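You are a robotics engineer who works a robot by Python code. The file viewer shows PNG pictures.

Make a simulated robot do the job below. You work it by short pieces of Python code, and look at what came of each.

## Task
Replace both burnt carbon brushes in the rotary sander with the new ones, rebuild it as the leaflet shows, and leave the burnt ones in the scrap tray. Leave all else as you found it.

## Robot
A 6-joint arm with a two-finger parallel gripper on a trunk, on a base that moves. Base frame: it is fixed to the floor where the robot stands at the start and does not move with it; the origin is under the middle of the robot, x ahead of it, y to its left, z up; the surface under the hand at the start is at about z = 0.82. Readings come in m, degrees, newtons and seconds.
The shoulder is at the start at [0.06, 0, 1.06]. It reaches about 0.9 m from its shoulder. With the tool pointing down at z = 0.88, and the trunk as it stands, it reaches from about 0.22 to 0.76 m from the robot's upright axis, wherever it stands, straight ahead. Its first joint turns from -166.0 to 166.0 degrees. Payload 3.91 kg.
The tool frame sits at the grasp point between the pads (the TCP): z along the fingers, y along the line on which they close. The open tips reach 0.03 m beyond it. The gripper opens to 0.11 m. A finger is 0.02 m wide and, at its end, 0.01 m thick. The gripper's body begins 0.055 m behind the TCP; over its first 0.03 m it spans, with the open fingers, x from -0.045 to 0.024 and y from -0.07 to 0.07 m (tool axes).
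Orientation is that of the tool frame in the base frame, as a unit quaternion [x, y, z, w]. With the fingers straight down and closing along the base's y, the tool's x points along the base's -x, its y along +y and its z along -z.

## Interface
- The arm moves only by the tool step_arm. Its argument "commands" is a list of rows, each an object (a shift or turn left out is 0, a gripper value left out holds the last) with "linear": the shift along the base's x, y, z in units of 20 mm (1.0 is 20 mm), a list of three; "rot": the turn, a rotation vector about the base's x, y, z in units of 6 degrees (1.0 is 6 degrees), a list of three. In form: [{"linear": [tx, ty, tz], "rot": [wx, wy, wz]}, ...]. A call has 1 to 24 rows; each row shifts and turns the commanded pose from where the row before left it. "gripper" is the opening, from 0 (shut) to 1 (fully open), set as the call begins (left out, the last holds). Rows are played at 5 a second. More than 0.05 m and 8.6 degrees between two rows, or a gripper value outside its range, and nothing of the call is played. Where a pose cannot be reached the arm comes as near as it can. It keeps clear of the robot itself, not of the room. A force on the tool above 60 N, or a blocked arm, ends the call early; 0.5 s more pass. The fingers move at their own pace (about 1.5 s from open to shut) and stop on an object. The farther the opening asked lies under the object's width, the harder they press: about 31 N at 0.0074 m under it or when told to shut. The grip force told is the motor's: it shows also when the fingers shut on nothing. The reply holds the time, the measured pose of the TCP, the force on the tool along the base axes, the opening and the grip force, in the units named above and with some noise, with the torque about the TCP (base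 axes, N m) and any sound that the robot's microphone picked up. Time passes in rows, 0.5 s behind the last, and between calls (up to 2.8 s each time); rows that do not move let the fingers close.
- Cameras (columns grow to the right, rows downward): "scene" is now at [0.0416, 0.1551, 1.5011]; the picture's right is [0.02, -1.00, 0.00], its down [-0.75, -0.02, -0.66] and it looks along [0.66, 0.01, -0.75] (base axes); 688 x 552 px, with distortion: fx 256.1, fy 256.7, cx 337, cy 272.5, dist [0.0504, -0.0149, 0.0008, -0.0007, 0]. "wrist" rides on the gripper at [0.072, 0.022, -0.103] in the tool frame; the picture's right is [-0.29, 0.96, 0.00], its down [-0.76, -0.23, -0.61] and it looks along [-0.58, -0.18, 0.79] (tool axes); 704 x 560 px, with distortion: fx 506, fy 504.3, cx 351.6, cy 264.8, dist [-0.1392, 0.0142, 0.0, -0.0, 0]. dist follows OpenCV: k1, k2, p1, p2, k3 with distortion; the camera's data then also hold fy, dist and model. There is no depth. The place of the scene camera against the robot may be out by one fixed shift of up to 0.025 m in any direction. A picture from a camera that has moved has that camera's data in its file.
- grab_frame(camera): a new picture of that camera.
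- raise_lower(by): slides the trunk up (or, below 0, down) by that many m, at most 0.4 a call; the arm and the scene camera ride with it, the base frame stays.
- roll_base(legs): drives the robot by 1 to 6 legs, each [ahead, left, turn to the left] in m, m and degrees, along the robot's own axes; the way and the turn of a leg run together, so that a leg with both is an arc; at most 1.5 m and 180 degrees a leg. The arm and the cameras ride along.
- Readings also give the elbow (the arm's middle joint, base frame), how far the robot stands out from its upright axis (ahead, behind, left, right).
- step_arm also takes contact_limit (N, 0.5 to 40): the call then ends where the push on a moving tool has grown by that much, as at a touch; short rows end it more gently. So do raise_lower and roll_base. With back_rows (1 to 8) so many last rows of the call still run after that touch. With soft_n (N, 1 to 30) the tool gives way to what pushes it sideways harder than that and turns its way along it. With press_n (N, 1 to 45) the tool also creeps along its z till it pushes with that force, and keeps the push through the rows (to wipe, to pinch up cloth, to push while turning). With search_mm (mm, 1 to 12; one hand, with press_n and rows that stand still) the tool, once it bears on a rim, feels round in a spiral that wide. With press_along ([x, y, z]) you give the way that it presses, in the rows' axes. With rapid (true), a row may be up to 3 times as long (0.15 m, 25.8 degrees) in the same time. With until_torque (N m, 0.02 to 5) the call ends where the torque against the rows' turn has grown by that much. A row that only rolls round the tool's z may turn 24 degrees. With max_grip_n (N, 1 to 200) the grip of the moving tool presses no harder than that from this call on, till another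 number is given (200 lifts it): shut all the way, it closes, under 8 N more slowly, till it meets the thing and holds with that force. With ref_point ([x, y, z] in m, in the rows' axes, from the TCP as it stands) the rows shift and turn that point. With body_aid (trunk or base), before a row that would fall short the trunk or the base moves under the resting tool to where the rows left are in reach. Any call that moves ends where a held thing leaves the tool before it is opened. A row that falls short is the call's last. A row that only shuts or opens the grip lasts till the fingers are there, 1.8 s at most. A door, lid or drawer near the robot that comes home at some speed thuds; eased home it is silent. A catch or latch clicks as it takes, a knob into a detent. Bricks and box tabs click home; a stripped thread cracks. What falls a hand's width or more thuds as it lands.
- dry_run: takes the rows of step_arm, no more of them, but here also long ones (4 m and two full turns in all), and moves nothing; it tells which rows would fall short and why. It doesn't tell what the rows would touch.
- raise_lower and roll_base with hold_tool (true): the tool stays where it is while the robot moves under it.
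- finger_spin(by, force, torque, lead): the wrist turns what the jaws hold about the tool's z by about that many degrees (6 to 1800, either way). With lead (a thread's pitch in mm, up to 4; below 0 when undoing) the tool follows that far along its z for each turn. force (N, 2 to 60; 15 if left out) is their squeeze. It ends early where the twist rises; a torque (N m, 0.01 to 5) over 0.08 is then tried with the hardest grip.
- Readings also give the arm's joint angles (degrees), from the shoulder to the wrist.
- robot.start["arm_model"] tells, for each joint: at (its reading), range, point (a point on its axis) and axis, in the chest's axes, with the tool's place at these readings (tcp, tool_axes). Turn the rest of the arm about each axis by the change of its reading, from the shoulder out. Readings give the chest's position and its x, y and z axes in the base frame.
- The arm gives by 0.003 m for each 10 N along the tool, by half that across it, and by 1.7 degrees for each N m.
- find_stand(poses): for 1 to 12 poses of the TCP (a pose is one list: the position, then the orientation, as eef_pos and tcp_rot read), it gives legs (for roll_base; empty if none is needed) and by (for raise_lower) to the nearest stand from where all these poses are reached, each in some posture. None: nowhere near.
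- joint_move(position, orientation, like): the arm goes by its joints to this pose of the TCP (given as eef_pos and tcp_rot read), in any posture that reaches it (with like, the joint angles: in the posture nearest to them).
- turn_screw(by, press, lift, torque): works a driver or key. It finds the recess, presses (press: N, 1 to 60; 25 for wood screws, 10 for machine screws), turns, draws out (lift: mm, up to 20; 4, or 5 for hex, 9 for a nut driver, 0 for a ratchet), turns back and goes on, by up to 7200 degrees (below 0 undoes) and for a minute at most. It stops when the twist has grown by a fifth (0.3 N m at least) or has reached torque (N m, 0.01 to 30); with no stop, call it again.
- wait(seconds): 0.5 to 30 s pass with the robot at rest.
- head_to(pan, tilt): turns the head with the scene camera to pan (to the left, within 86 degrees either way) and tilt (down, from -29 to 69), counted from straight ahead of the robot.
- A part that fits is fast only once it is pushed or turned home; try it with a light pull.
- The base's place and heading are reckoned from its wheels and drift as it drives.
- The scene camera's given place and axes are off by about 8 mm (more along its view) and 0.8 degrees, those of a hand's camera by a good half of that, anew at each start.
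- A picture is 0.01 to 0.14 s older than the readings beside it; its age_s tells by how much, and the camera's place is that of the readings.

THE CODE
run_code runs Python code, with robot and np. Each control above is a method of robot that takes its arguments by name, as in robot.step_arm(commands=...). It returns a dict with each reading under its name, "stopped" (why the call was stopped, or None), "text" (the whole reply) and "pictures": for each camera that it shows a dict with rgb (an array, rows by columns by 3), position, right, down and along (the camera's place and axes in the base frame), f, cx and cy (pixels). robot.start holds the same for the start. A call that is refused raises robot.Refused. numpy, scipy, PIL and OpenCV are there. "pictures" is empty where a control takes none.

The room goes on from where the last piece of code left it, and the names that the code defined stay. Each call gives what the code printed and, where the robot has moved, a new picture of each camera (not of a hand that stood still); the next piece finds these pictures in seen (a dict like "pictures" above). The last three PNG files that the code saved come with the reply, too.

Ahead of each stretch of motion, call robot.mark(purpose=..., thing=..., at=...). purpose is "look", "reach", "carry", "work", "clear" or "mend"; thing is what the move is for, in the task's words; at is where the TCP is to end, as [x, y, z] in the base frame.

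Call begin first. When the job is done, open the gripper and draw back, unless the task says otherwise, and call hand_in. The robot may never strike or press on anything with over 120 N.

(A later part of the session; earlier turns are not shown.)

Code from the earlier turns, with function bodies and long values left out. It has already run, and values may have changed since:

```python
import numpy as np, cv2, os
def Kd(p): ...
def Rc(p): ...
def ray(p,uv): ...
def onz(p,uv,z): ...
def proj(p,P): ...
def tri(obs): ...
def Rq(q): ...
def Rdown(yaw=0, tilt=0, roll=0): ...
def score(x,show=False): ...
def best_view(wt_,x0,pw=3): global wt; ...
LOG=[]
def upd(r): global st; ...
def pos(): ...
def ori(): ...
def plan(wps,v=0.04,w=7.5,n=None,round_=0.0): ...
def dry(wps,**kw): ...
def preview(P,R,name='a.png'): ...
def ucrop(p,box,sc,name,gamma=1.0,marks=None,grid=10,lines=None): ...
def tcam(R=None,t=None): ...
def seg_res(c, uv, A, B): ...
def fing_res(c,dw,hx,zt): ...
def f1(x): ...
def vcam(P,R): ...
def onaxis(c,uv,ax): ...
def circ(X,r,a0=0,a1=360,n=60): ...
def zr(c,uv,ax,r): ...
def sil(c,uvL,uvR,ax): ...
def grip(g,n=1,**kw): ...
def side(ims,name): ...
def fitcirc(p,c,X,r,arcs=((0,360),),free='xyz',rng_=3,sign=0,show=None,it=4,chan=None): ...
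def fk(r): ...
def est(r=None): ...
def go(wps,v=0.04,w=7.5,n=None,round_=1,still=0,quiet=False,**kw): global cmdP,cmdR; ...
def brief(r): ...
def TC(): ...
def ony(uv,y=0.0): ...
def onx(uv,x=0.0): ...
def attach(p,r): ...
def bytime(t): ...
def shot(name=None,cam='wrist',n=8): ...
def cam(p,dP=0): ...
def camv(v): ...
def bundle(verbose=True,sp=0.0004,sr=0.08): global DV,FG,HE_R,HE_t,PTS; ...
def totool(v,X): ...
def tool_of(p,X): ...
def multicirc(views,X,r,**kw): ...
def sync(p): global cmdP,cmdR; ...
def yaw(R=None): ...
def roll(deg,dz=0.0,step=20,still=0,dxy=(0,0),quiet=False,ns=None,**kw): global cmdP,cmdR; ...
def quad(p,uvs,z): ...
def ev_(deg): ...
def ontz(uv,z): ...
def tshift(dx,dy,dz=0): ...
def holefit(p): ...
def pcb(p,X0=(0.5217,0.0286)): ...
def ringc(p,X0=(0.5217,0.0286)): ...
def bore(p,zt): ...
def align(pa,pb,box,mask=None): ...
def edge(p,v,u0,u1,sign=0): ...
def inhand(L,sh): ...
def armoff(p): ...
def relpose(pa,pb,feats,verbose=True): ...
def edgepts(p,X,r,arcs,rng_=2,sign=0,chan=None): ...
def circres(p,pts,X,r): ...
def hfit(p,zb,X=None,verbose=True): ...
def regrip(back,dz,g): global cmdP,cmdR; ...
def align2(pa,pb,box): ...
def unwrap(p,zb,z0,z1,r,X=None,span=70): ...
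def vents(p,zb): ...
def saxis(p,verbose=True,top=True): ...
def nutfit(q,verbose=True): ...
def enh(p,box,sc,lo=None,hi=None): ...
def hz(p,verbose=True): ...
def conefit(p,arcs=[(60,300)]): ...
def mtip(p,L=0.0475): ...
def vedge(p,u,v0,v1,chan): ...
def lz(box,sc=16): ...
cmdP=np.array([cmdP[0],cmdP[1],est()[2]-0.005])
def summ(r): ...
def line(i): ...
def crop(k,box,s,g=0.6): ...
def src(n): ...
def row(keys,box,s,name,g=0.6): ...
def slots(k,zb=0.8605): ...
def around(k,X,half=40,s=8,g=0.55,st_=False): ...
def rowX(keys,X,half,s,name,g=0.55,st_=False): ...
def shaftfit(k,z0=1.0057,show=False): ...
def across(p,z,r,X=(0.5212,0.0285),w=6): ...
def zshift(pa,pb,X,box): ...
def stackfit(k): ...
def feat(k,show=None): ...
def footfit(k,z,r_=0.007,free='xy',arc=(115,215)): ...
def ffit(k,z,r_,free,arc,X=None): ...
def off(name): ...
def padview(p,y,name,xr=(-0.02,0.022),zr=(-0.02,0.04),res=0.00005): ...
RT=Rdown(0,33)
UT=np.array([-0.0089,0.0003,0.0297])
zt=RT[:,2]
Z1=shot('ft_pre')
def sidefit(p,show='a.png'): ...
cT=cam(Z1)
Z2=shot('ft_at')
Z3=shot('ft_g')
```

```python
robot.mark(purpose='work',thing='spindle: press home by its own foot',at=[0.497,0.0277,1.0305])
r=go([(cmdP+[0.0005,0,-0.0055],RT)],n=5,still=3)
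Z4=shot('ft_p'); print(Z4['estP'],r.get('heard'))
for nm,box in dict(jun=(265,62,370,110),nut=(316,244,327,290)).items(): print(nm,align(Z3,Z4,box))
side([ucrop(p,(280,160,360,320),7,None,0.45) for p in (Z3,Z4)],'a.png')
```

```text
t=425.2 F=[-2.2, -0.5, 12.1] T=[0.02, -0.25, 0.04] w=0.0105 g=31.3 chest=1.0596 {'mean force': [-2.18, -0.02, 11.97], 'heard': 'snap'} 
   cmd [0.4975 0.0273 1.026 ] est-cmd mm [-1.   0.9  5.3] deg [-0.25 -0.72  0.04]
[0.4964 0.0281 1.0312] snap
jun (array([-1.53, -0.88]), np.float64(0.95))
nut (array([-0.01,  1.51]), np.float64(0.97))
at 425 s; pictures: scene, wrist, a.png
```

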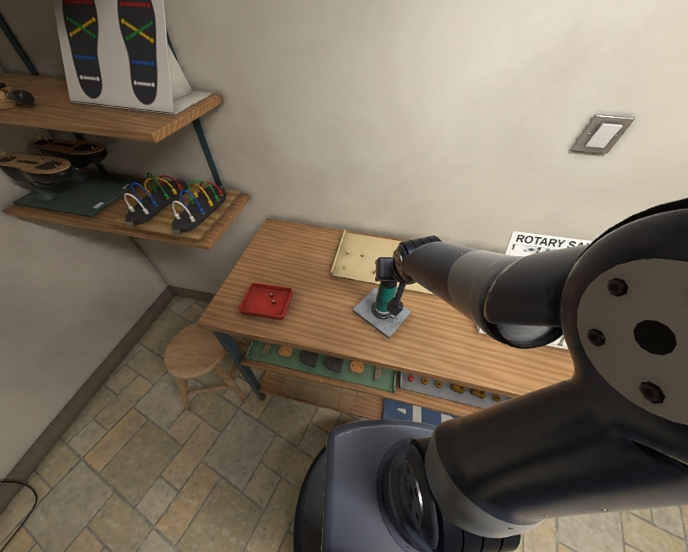

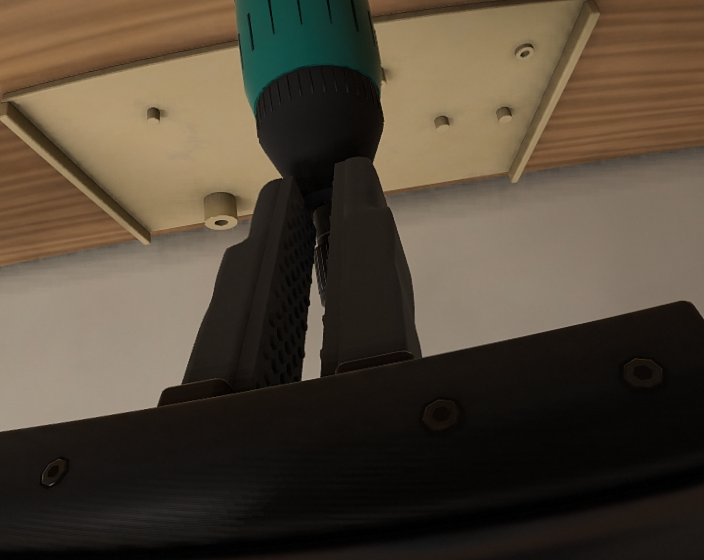

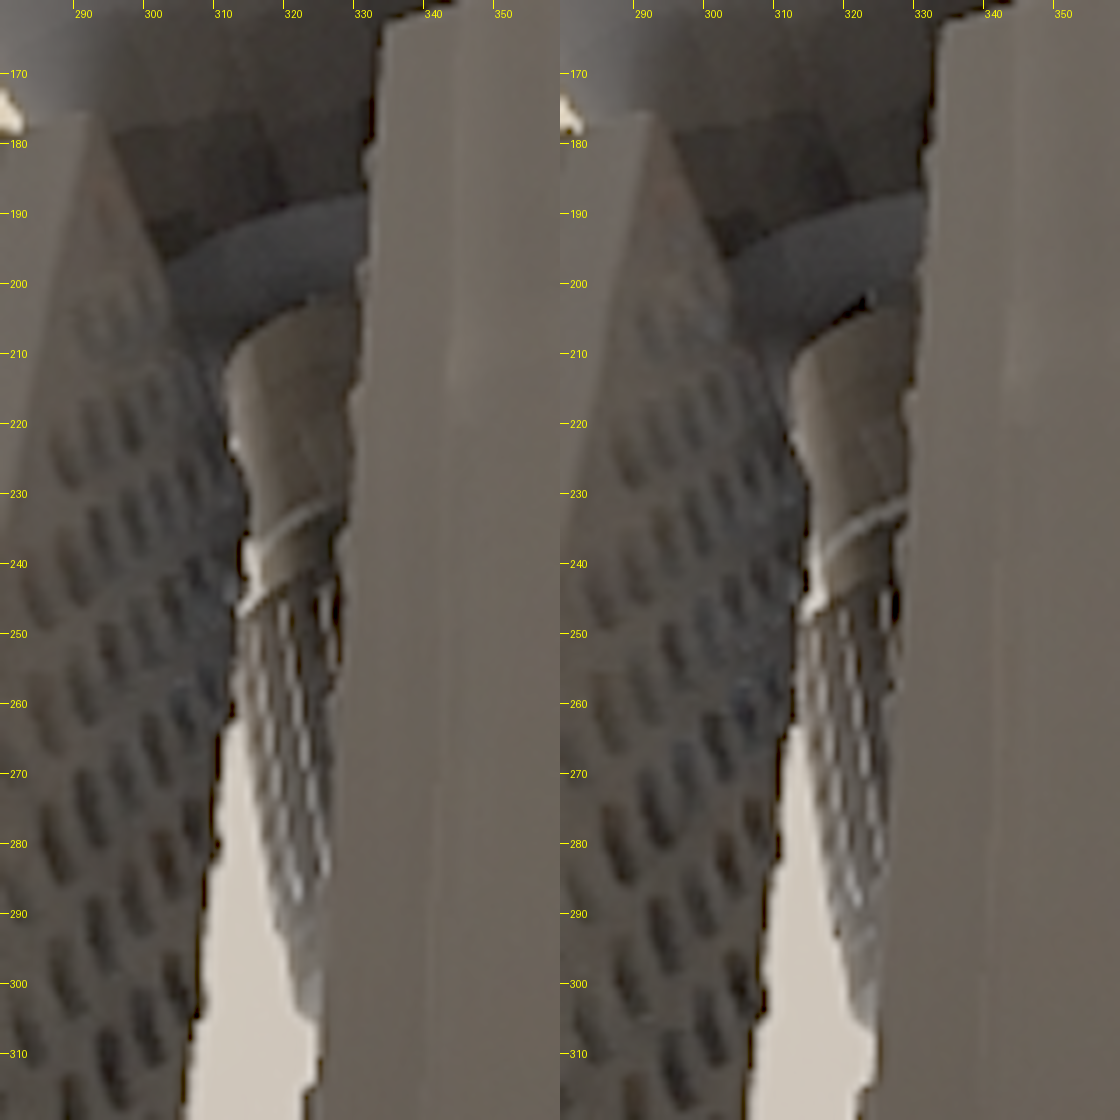

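```python
robot.mark(purpose='work',thing='spindle: light pull',at=[0.497,0.0277,1.0345])
r=go([(np.array([0.4972,0.0273,1.0350]),RT)],n=5,still=5)
Z5=shot('ft_pull'); print(Z5['estP'],r.get('heard'))
for nm,box in dict(jun=(265,62,370,110),nut=(316,244,327,290)).items(): print(nm,align(Z4,Z5,box))
side([ucrop(p,(280,160,360,320),7,None,0.45) for p in (Z4,Z5)],'a.png')
```

```text
t=427.3 F=[-1.1, 0.9, -3.0] T=[0.03, 0.09, 0.0] w=0.0104 g=30.8 chest=1.0601 {'mean force': [-1.8, 0.64, -3.36]} 
   cmd [0.4972 0.0273 1.035 ] est-cmd mm [-1.   0.8 -0.6] deg [-0.25  0.37  0.04]
[0.4964 0.0279 1.0343] None
jun (array([ 0.61, -6.28]), np.float64(0.93))
nut (array([-0.04,  0.08]), np.float64(0.99))
at 427 s; pictures: scene, wrist, a.png
```

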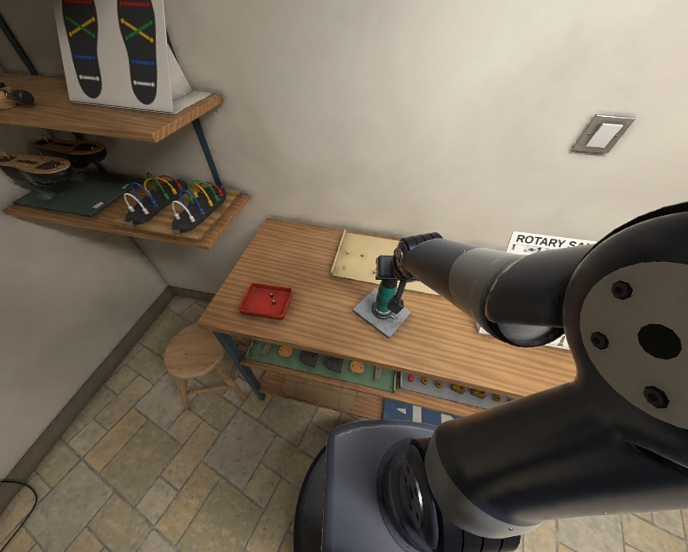

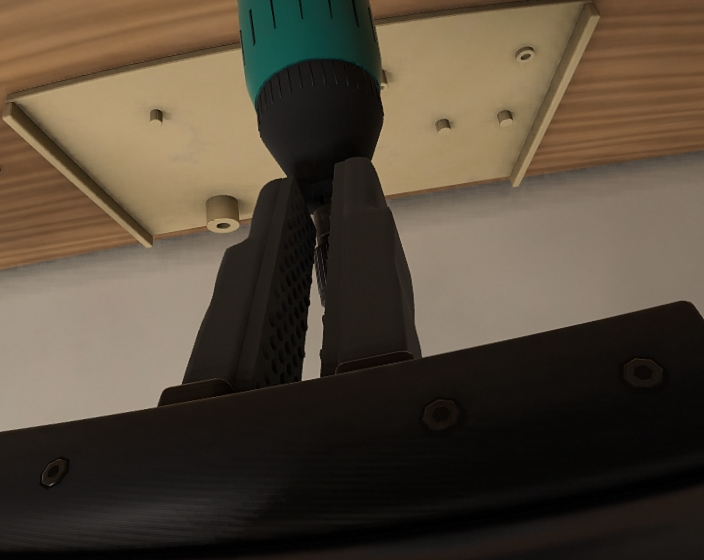

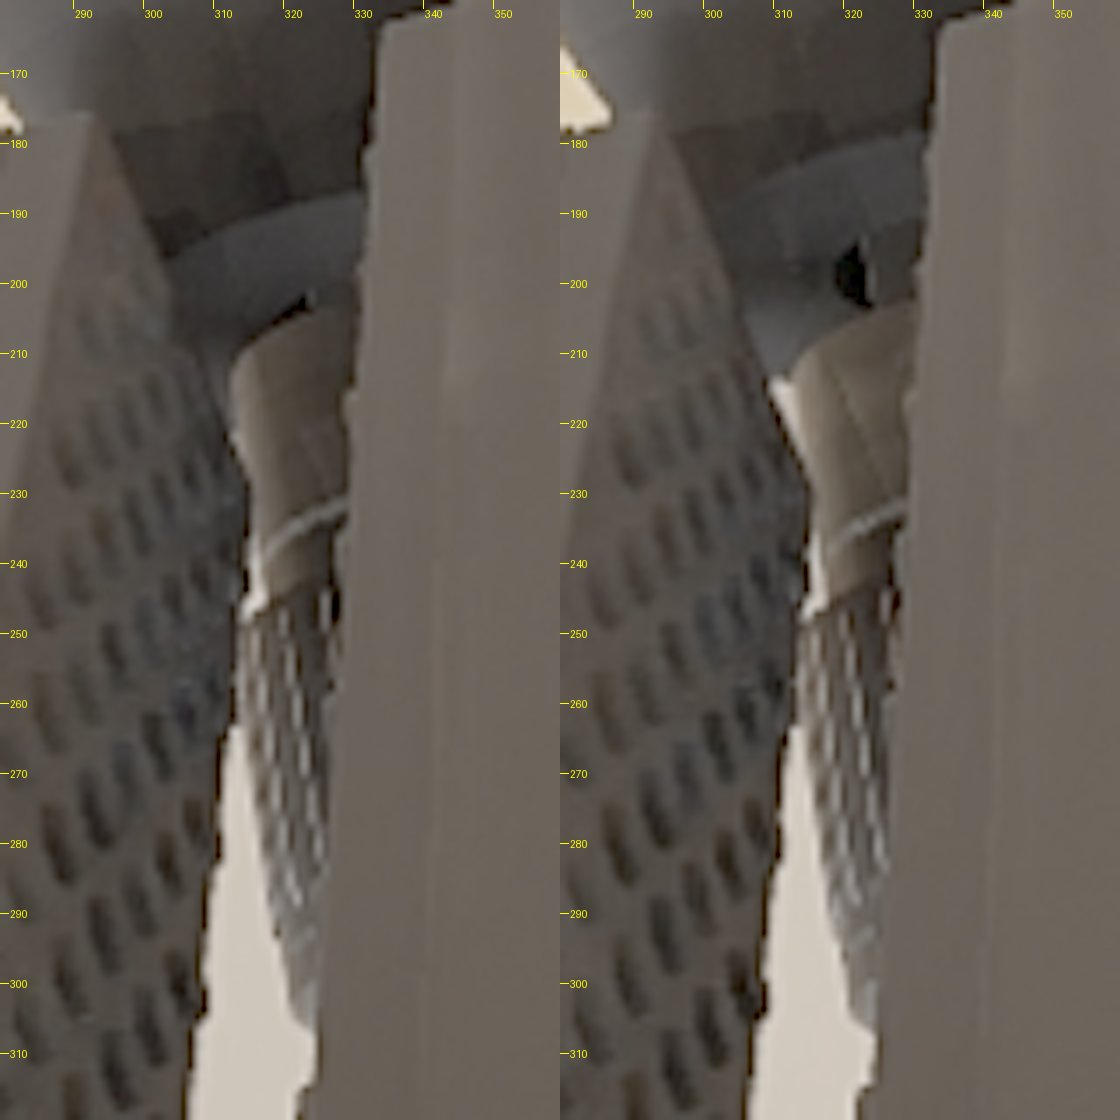

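```python
robot.mark(purpose='work',thing='spindle: set back down',at=[0.497,0.0277,1.031])
r=go([(np.array([0.4972,0.0273,1.0298]),RT)],n=3,still=1)
robot.mark(purpose='clear',thing='rotary sander',at=[0.43,0.028,1.13])
r=go([(np.array([0.4968,0.0273,1.0312]),RT)],n=1,still=2,gripper=0.3)
Z6=shot('ft_rel'); C,Fo,U=sidefit(Z6,'b.png')
side([ucrop(p,(280,170,380,380),5,None,0.5) for p in (Z2,Z6)],'a.png')
```

```text
t=428.2 F=[-1.8, -0.1, 3.0] T=[0.02, 0.0, -0.01] w=0.0104 g=31.1 chest=1.0603  
   cmd [0.4972 0.0273 1.0298] est-cmd mm [-1.1  0.8  1.9] deg [-0.22 -0.24 -0.07]
t=428.9 F=[0.4, -0.2, 0.1] T=[0.0, 0.04, 0.0] w=0.0332 g=0.2 chest=1.0601 {'mean force': [-0.23, 0.22, 0.0]} 
   cmd [0.4968 0.0273 1.0312] est-cmd mm [-0.7  1.5 -0.8] deg [-0.25 -0.24  0.04]
cone [ 521.8    28.75 1004.25] (0.18999457385540475, 43)
cone xyz [ 519.26   29.56 1005.62   11.62] (0.0943406872970961, 42)
foot [0.   0.05 1.36] (0.08107080660148398, 38)
nut [ 0.    0.05 13.46] (0.0980496271522705, 29)
U-axis [-1.75  0.09  6.16]
at 429 s; pictures: scene, wrist, b.png, a.png
```

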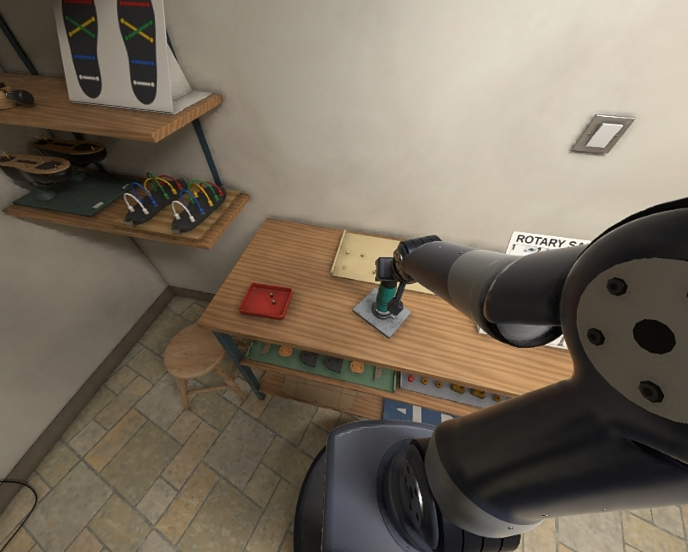

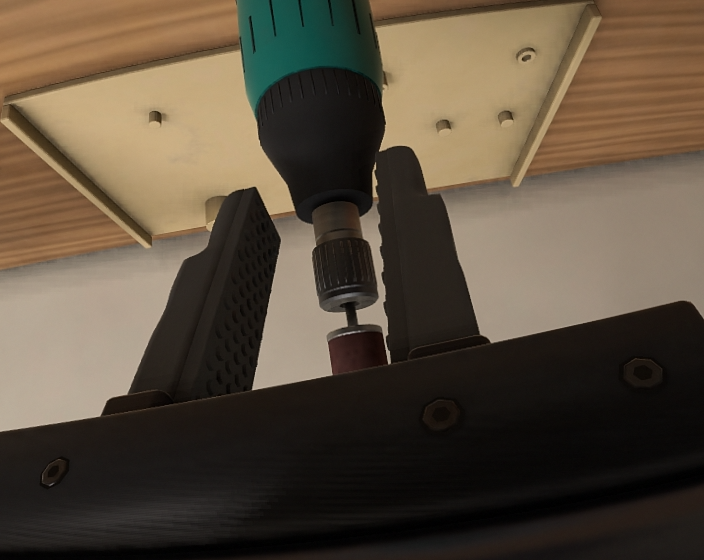

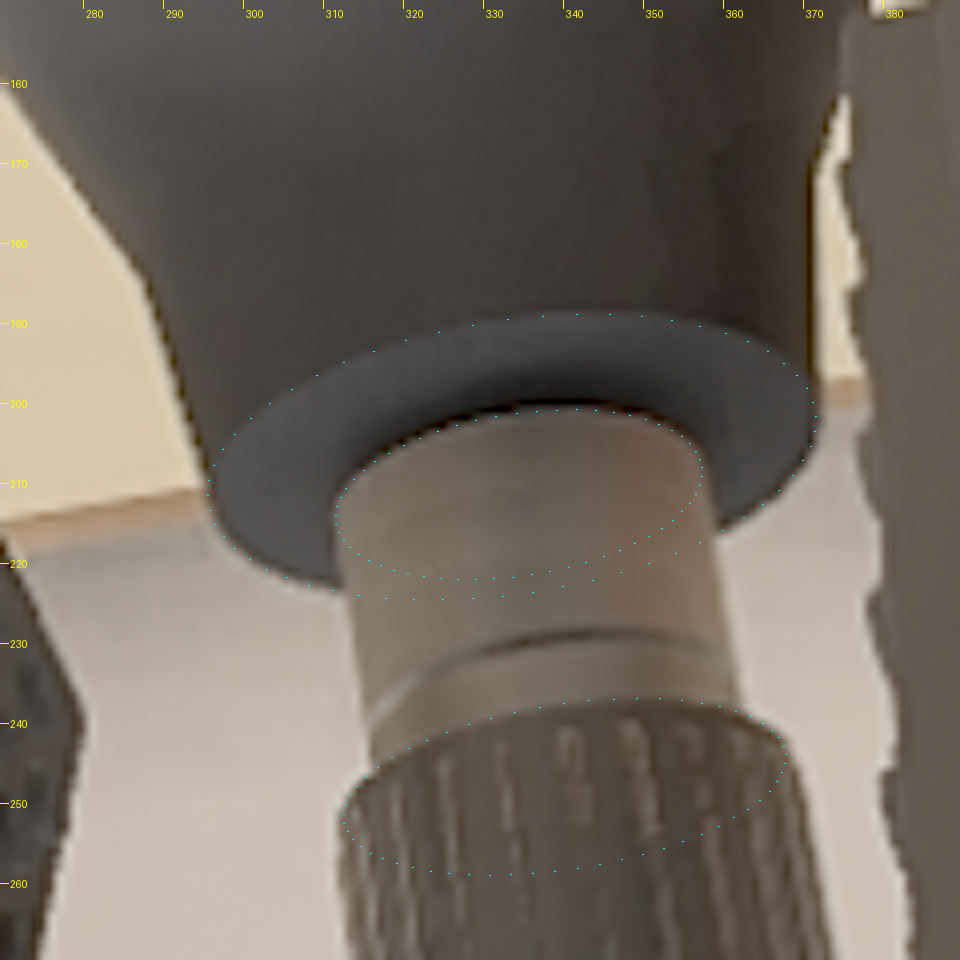

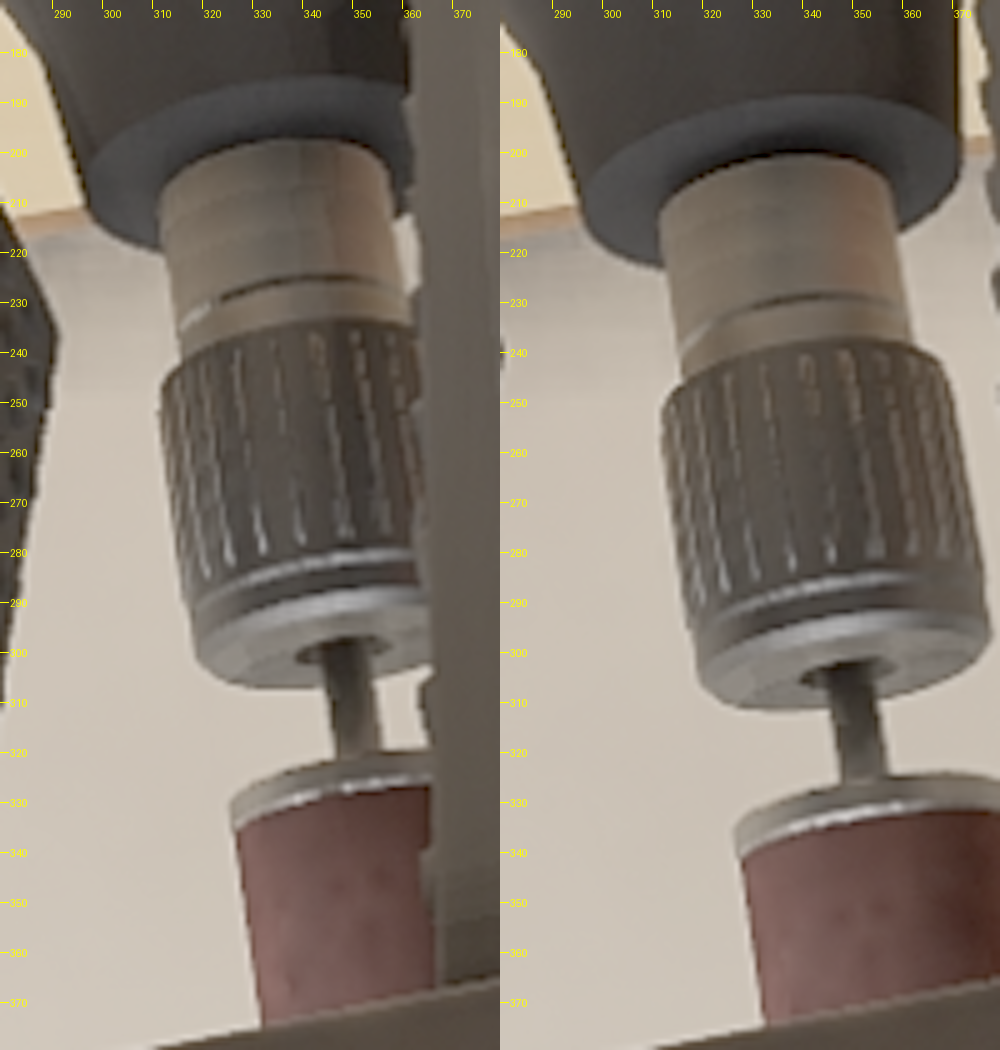

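```python
robot.mark(purpose='clear',thing='rotary sander',at=[0.425,0.028,1.13])
wps=[(cmdP-zt*0.04,Rdown(0,31)),((0.425,0.028,1.13),Rdown(0,15))]
t=dry(wps,v=0.025,w=5,round_=1); print(t)
if 'every row' in t:
    r=go(wps,v=0.025,w=5,still=1,gripper=0.8)
    Z7=shot('final'); Z8=shot('final_scene','scene')
    ucrop(Z8,(225,215,480,350),6,'a.png',0.8,grid=0)
    ucrop(Z7,(200,40,480,400),3,'b.png',0.7,grid=0)
```

```text
every row is in reach
t=431.1 F=[-0.8, -1.1, 0.6] T=[0.02, 0.01, 0.02] w=0.0882 g=0.0 chest=1.0601  
   cmd [0.425 0.028 1.13 ] est-cmd mm [ 0.7  0.9 -0.1] deg [-0.36 -0.06  0.07]
at 431 s; pictures: scene, wrist, a.png, b.png
```

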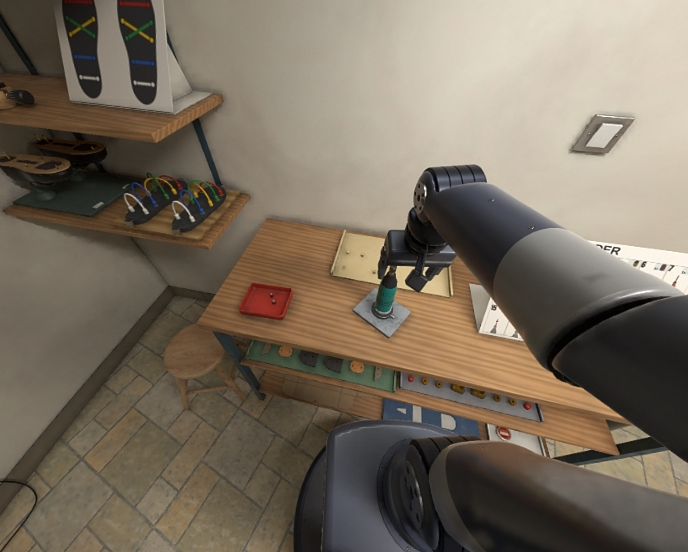

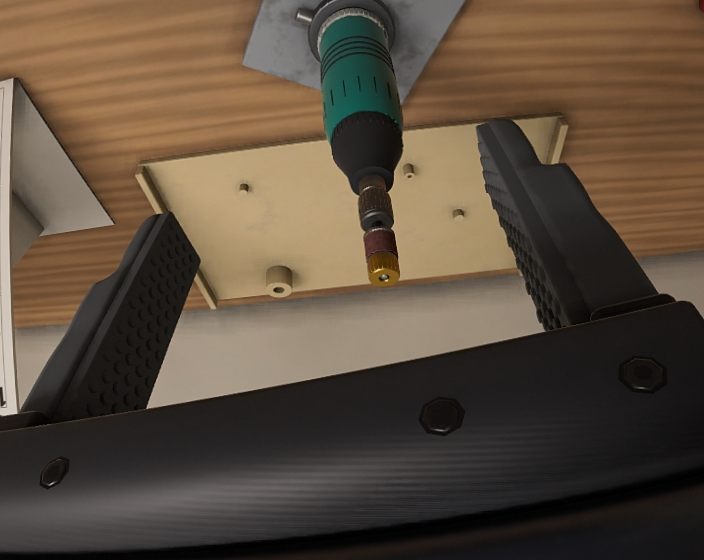

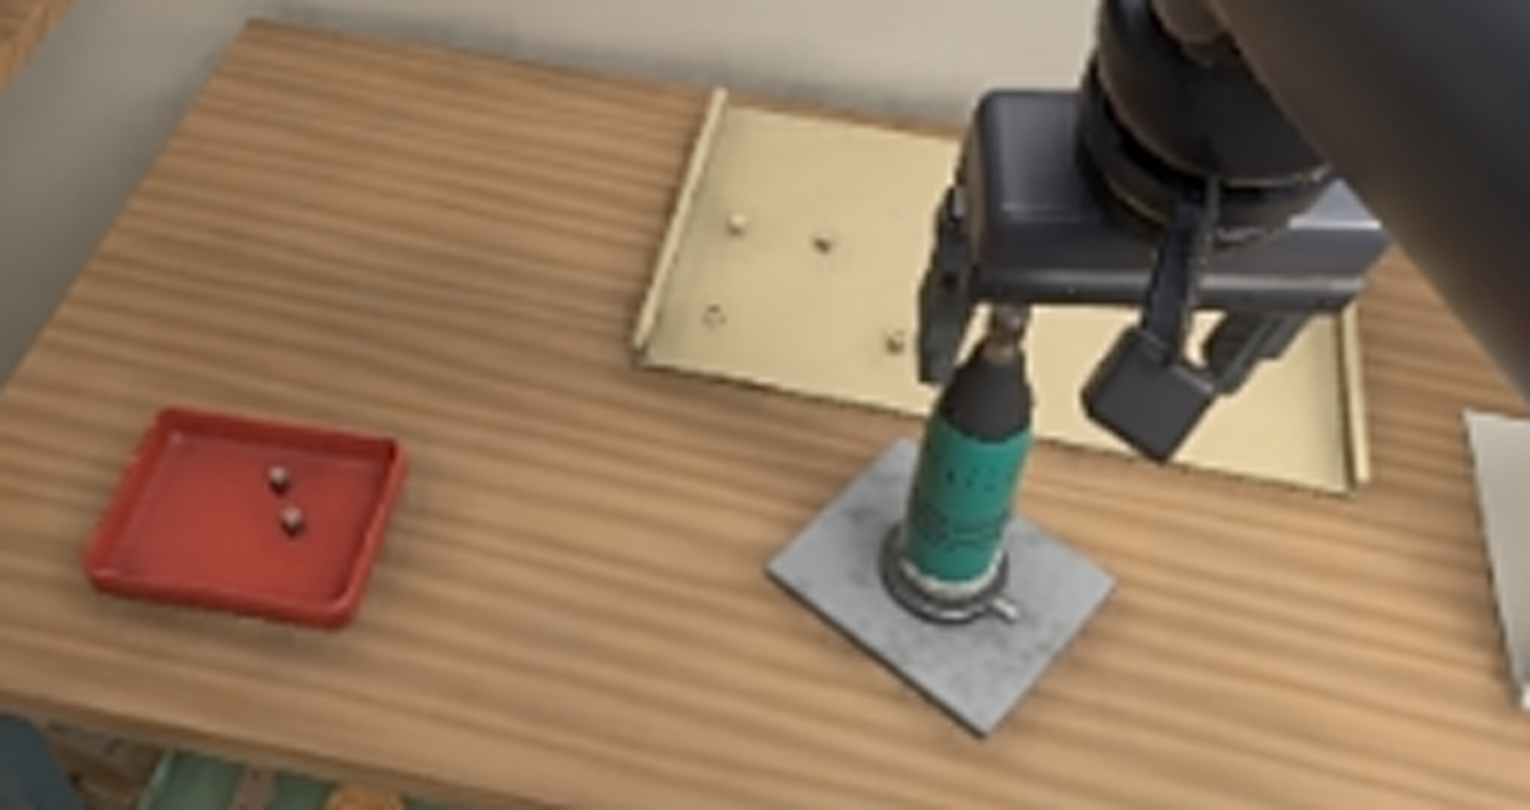

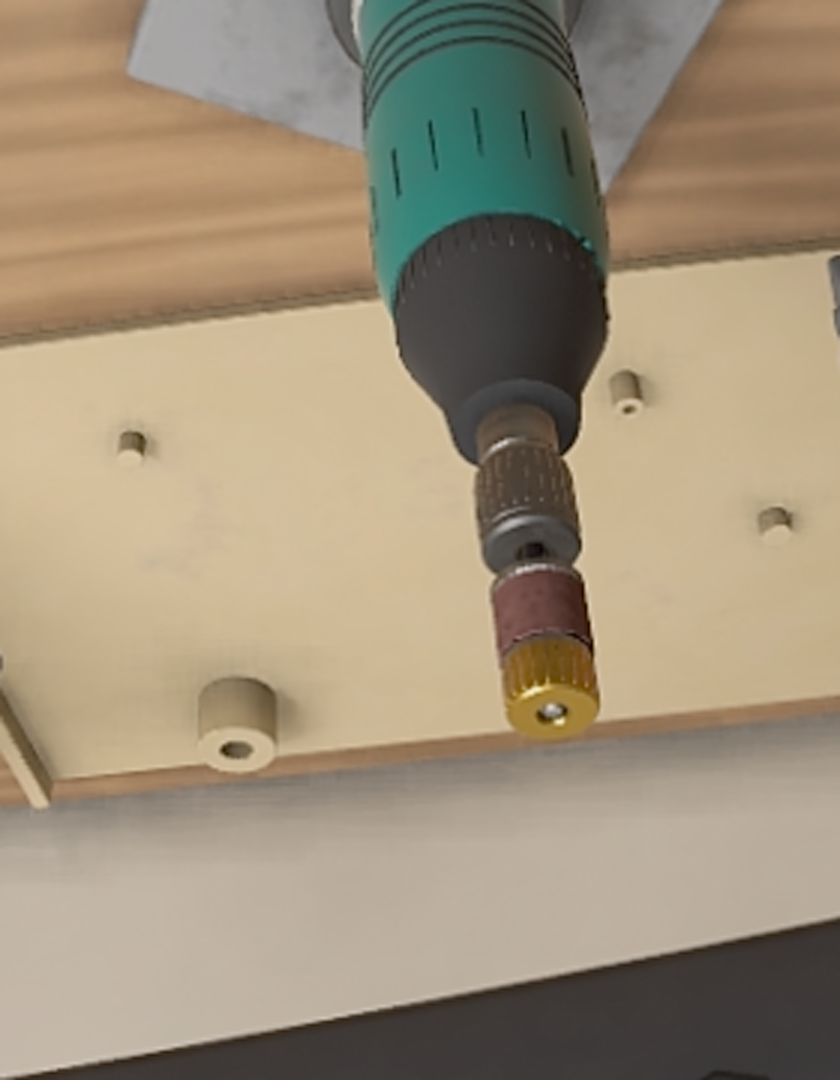

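```python
for i,r in enumerate(LOG):
    if summ(r): print(i,r['time'],summ(r))
print(len(LOG),LOG[-1]['eef_pos'],LOG[-1]['width'],LOG[-1]['ft_force'])
```

```text
7 17.3 ['heard: pop']
18 34.8 ['heard: pop']
206 360.4 ['heard: snap']
248 425.2 ['heard: snap']
253 [0.4267, 0.029, 1.1298] 0.0882 [-0.8, -1.1, 0.6]
at 431 s; pictures: none, as the robot has not moved
```

Request:
hand_in()

```text
Handed in.
```

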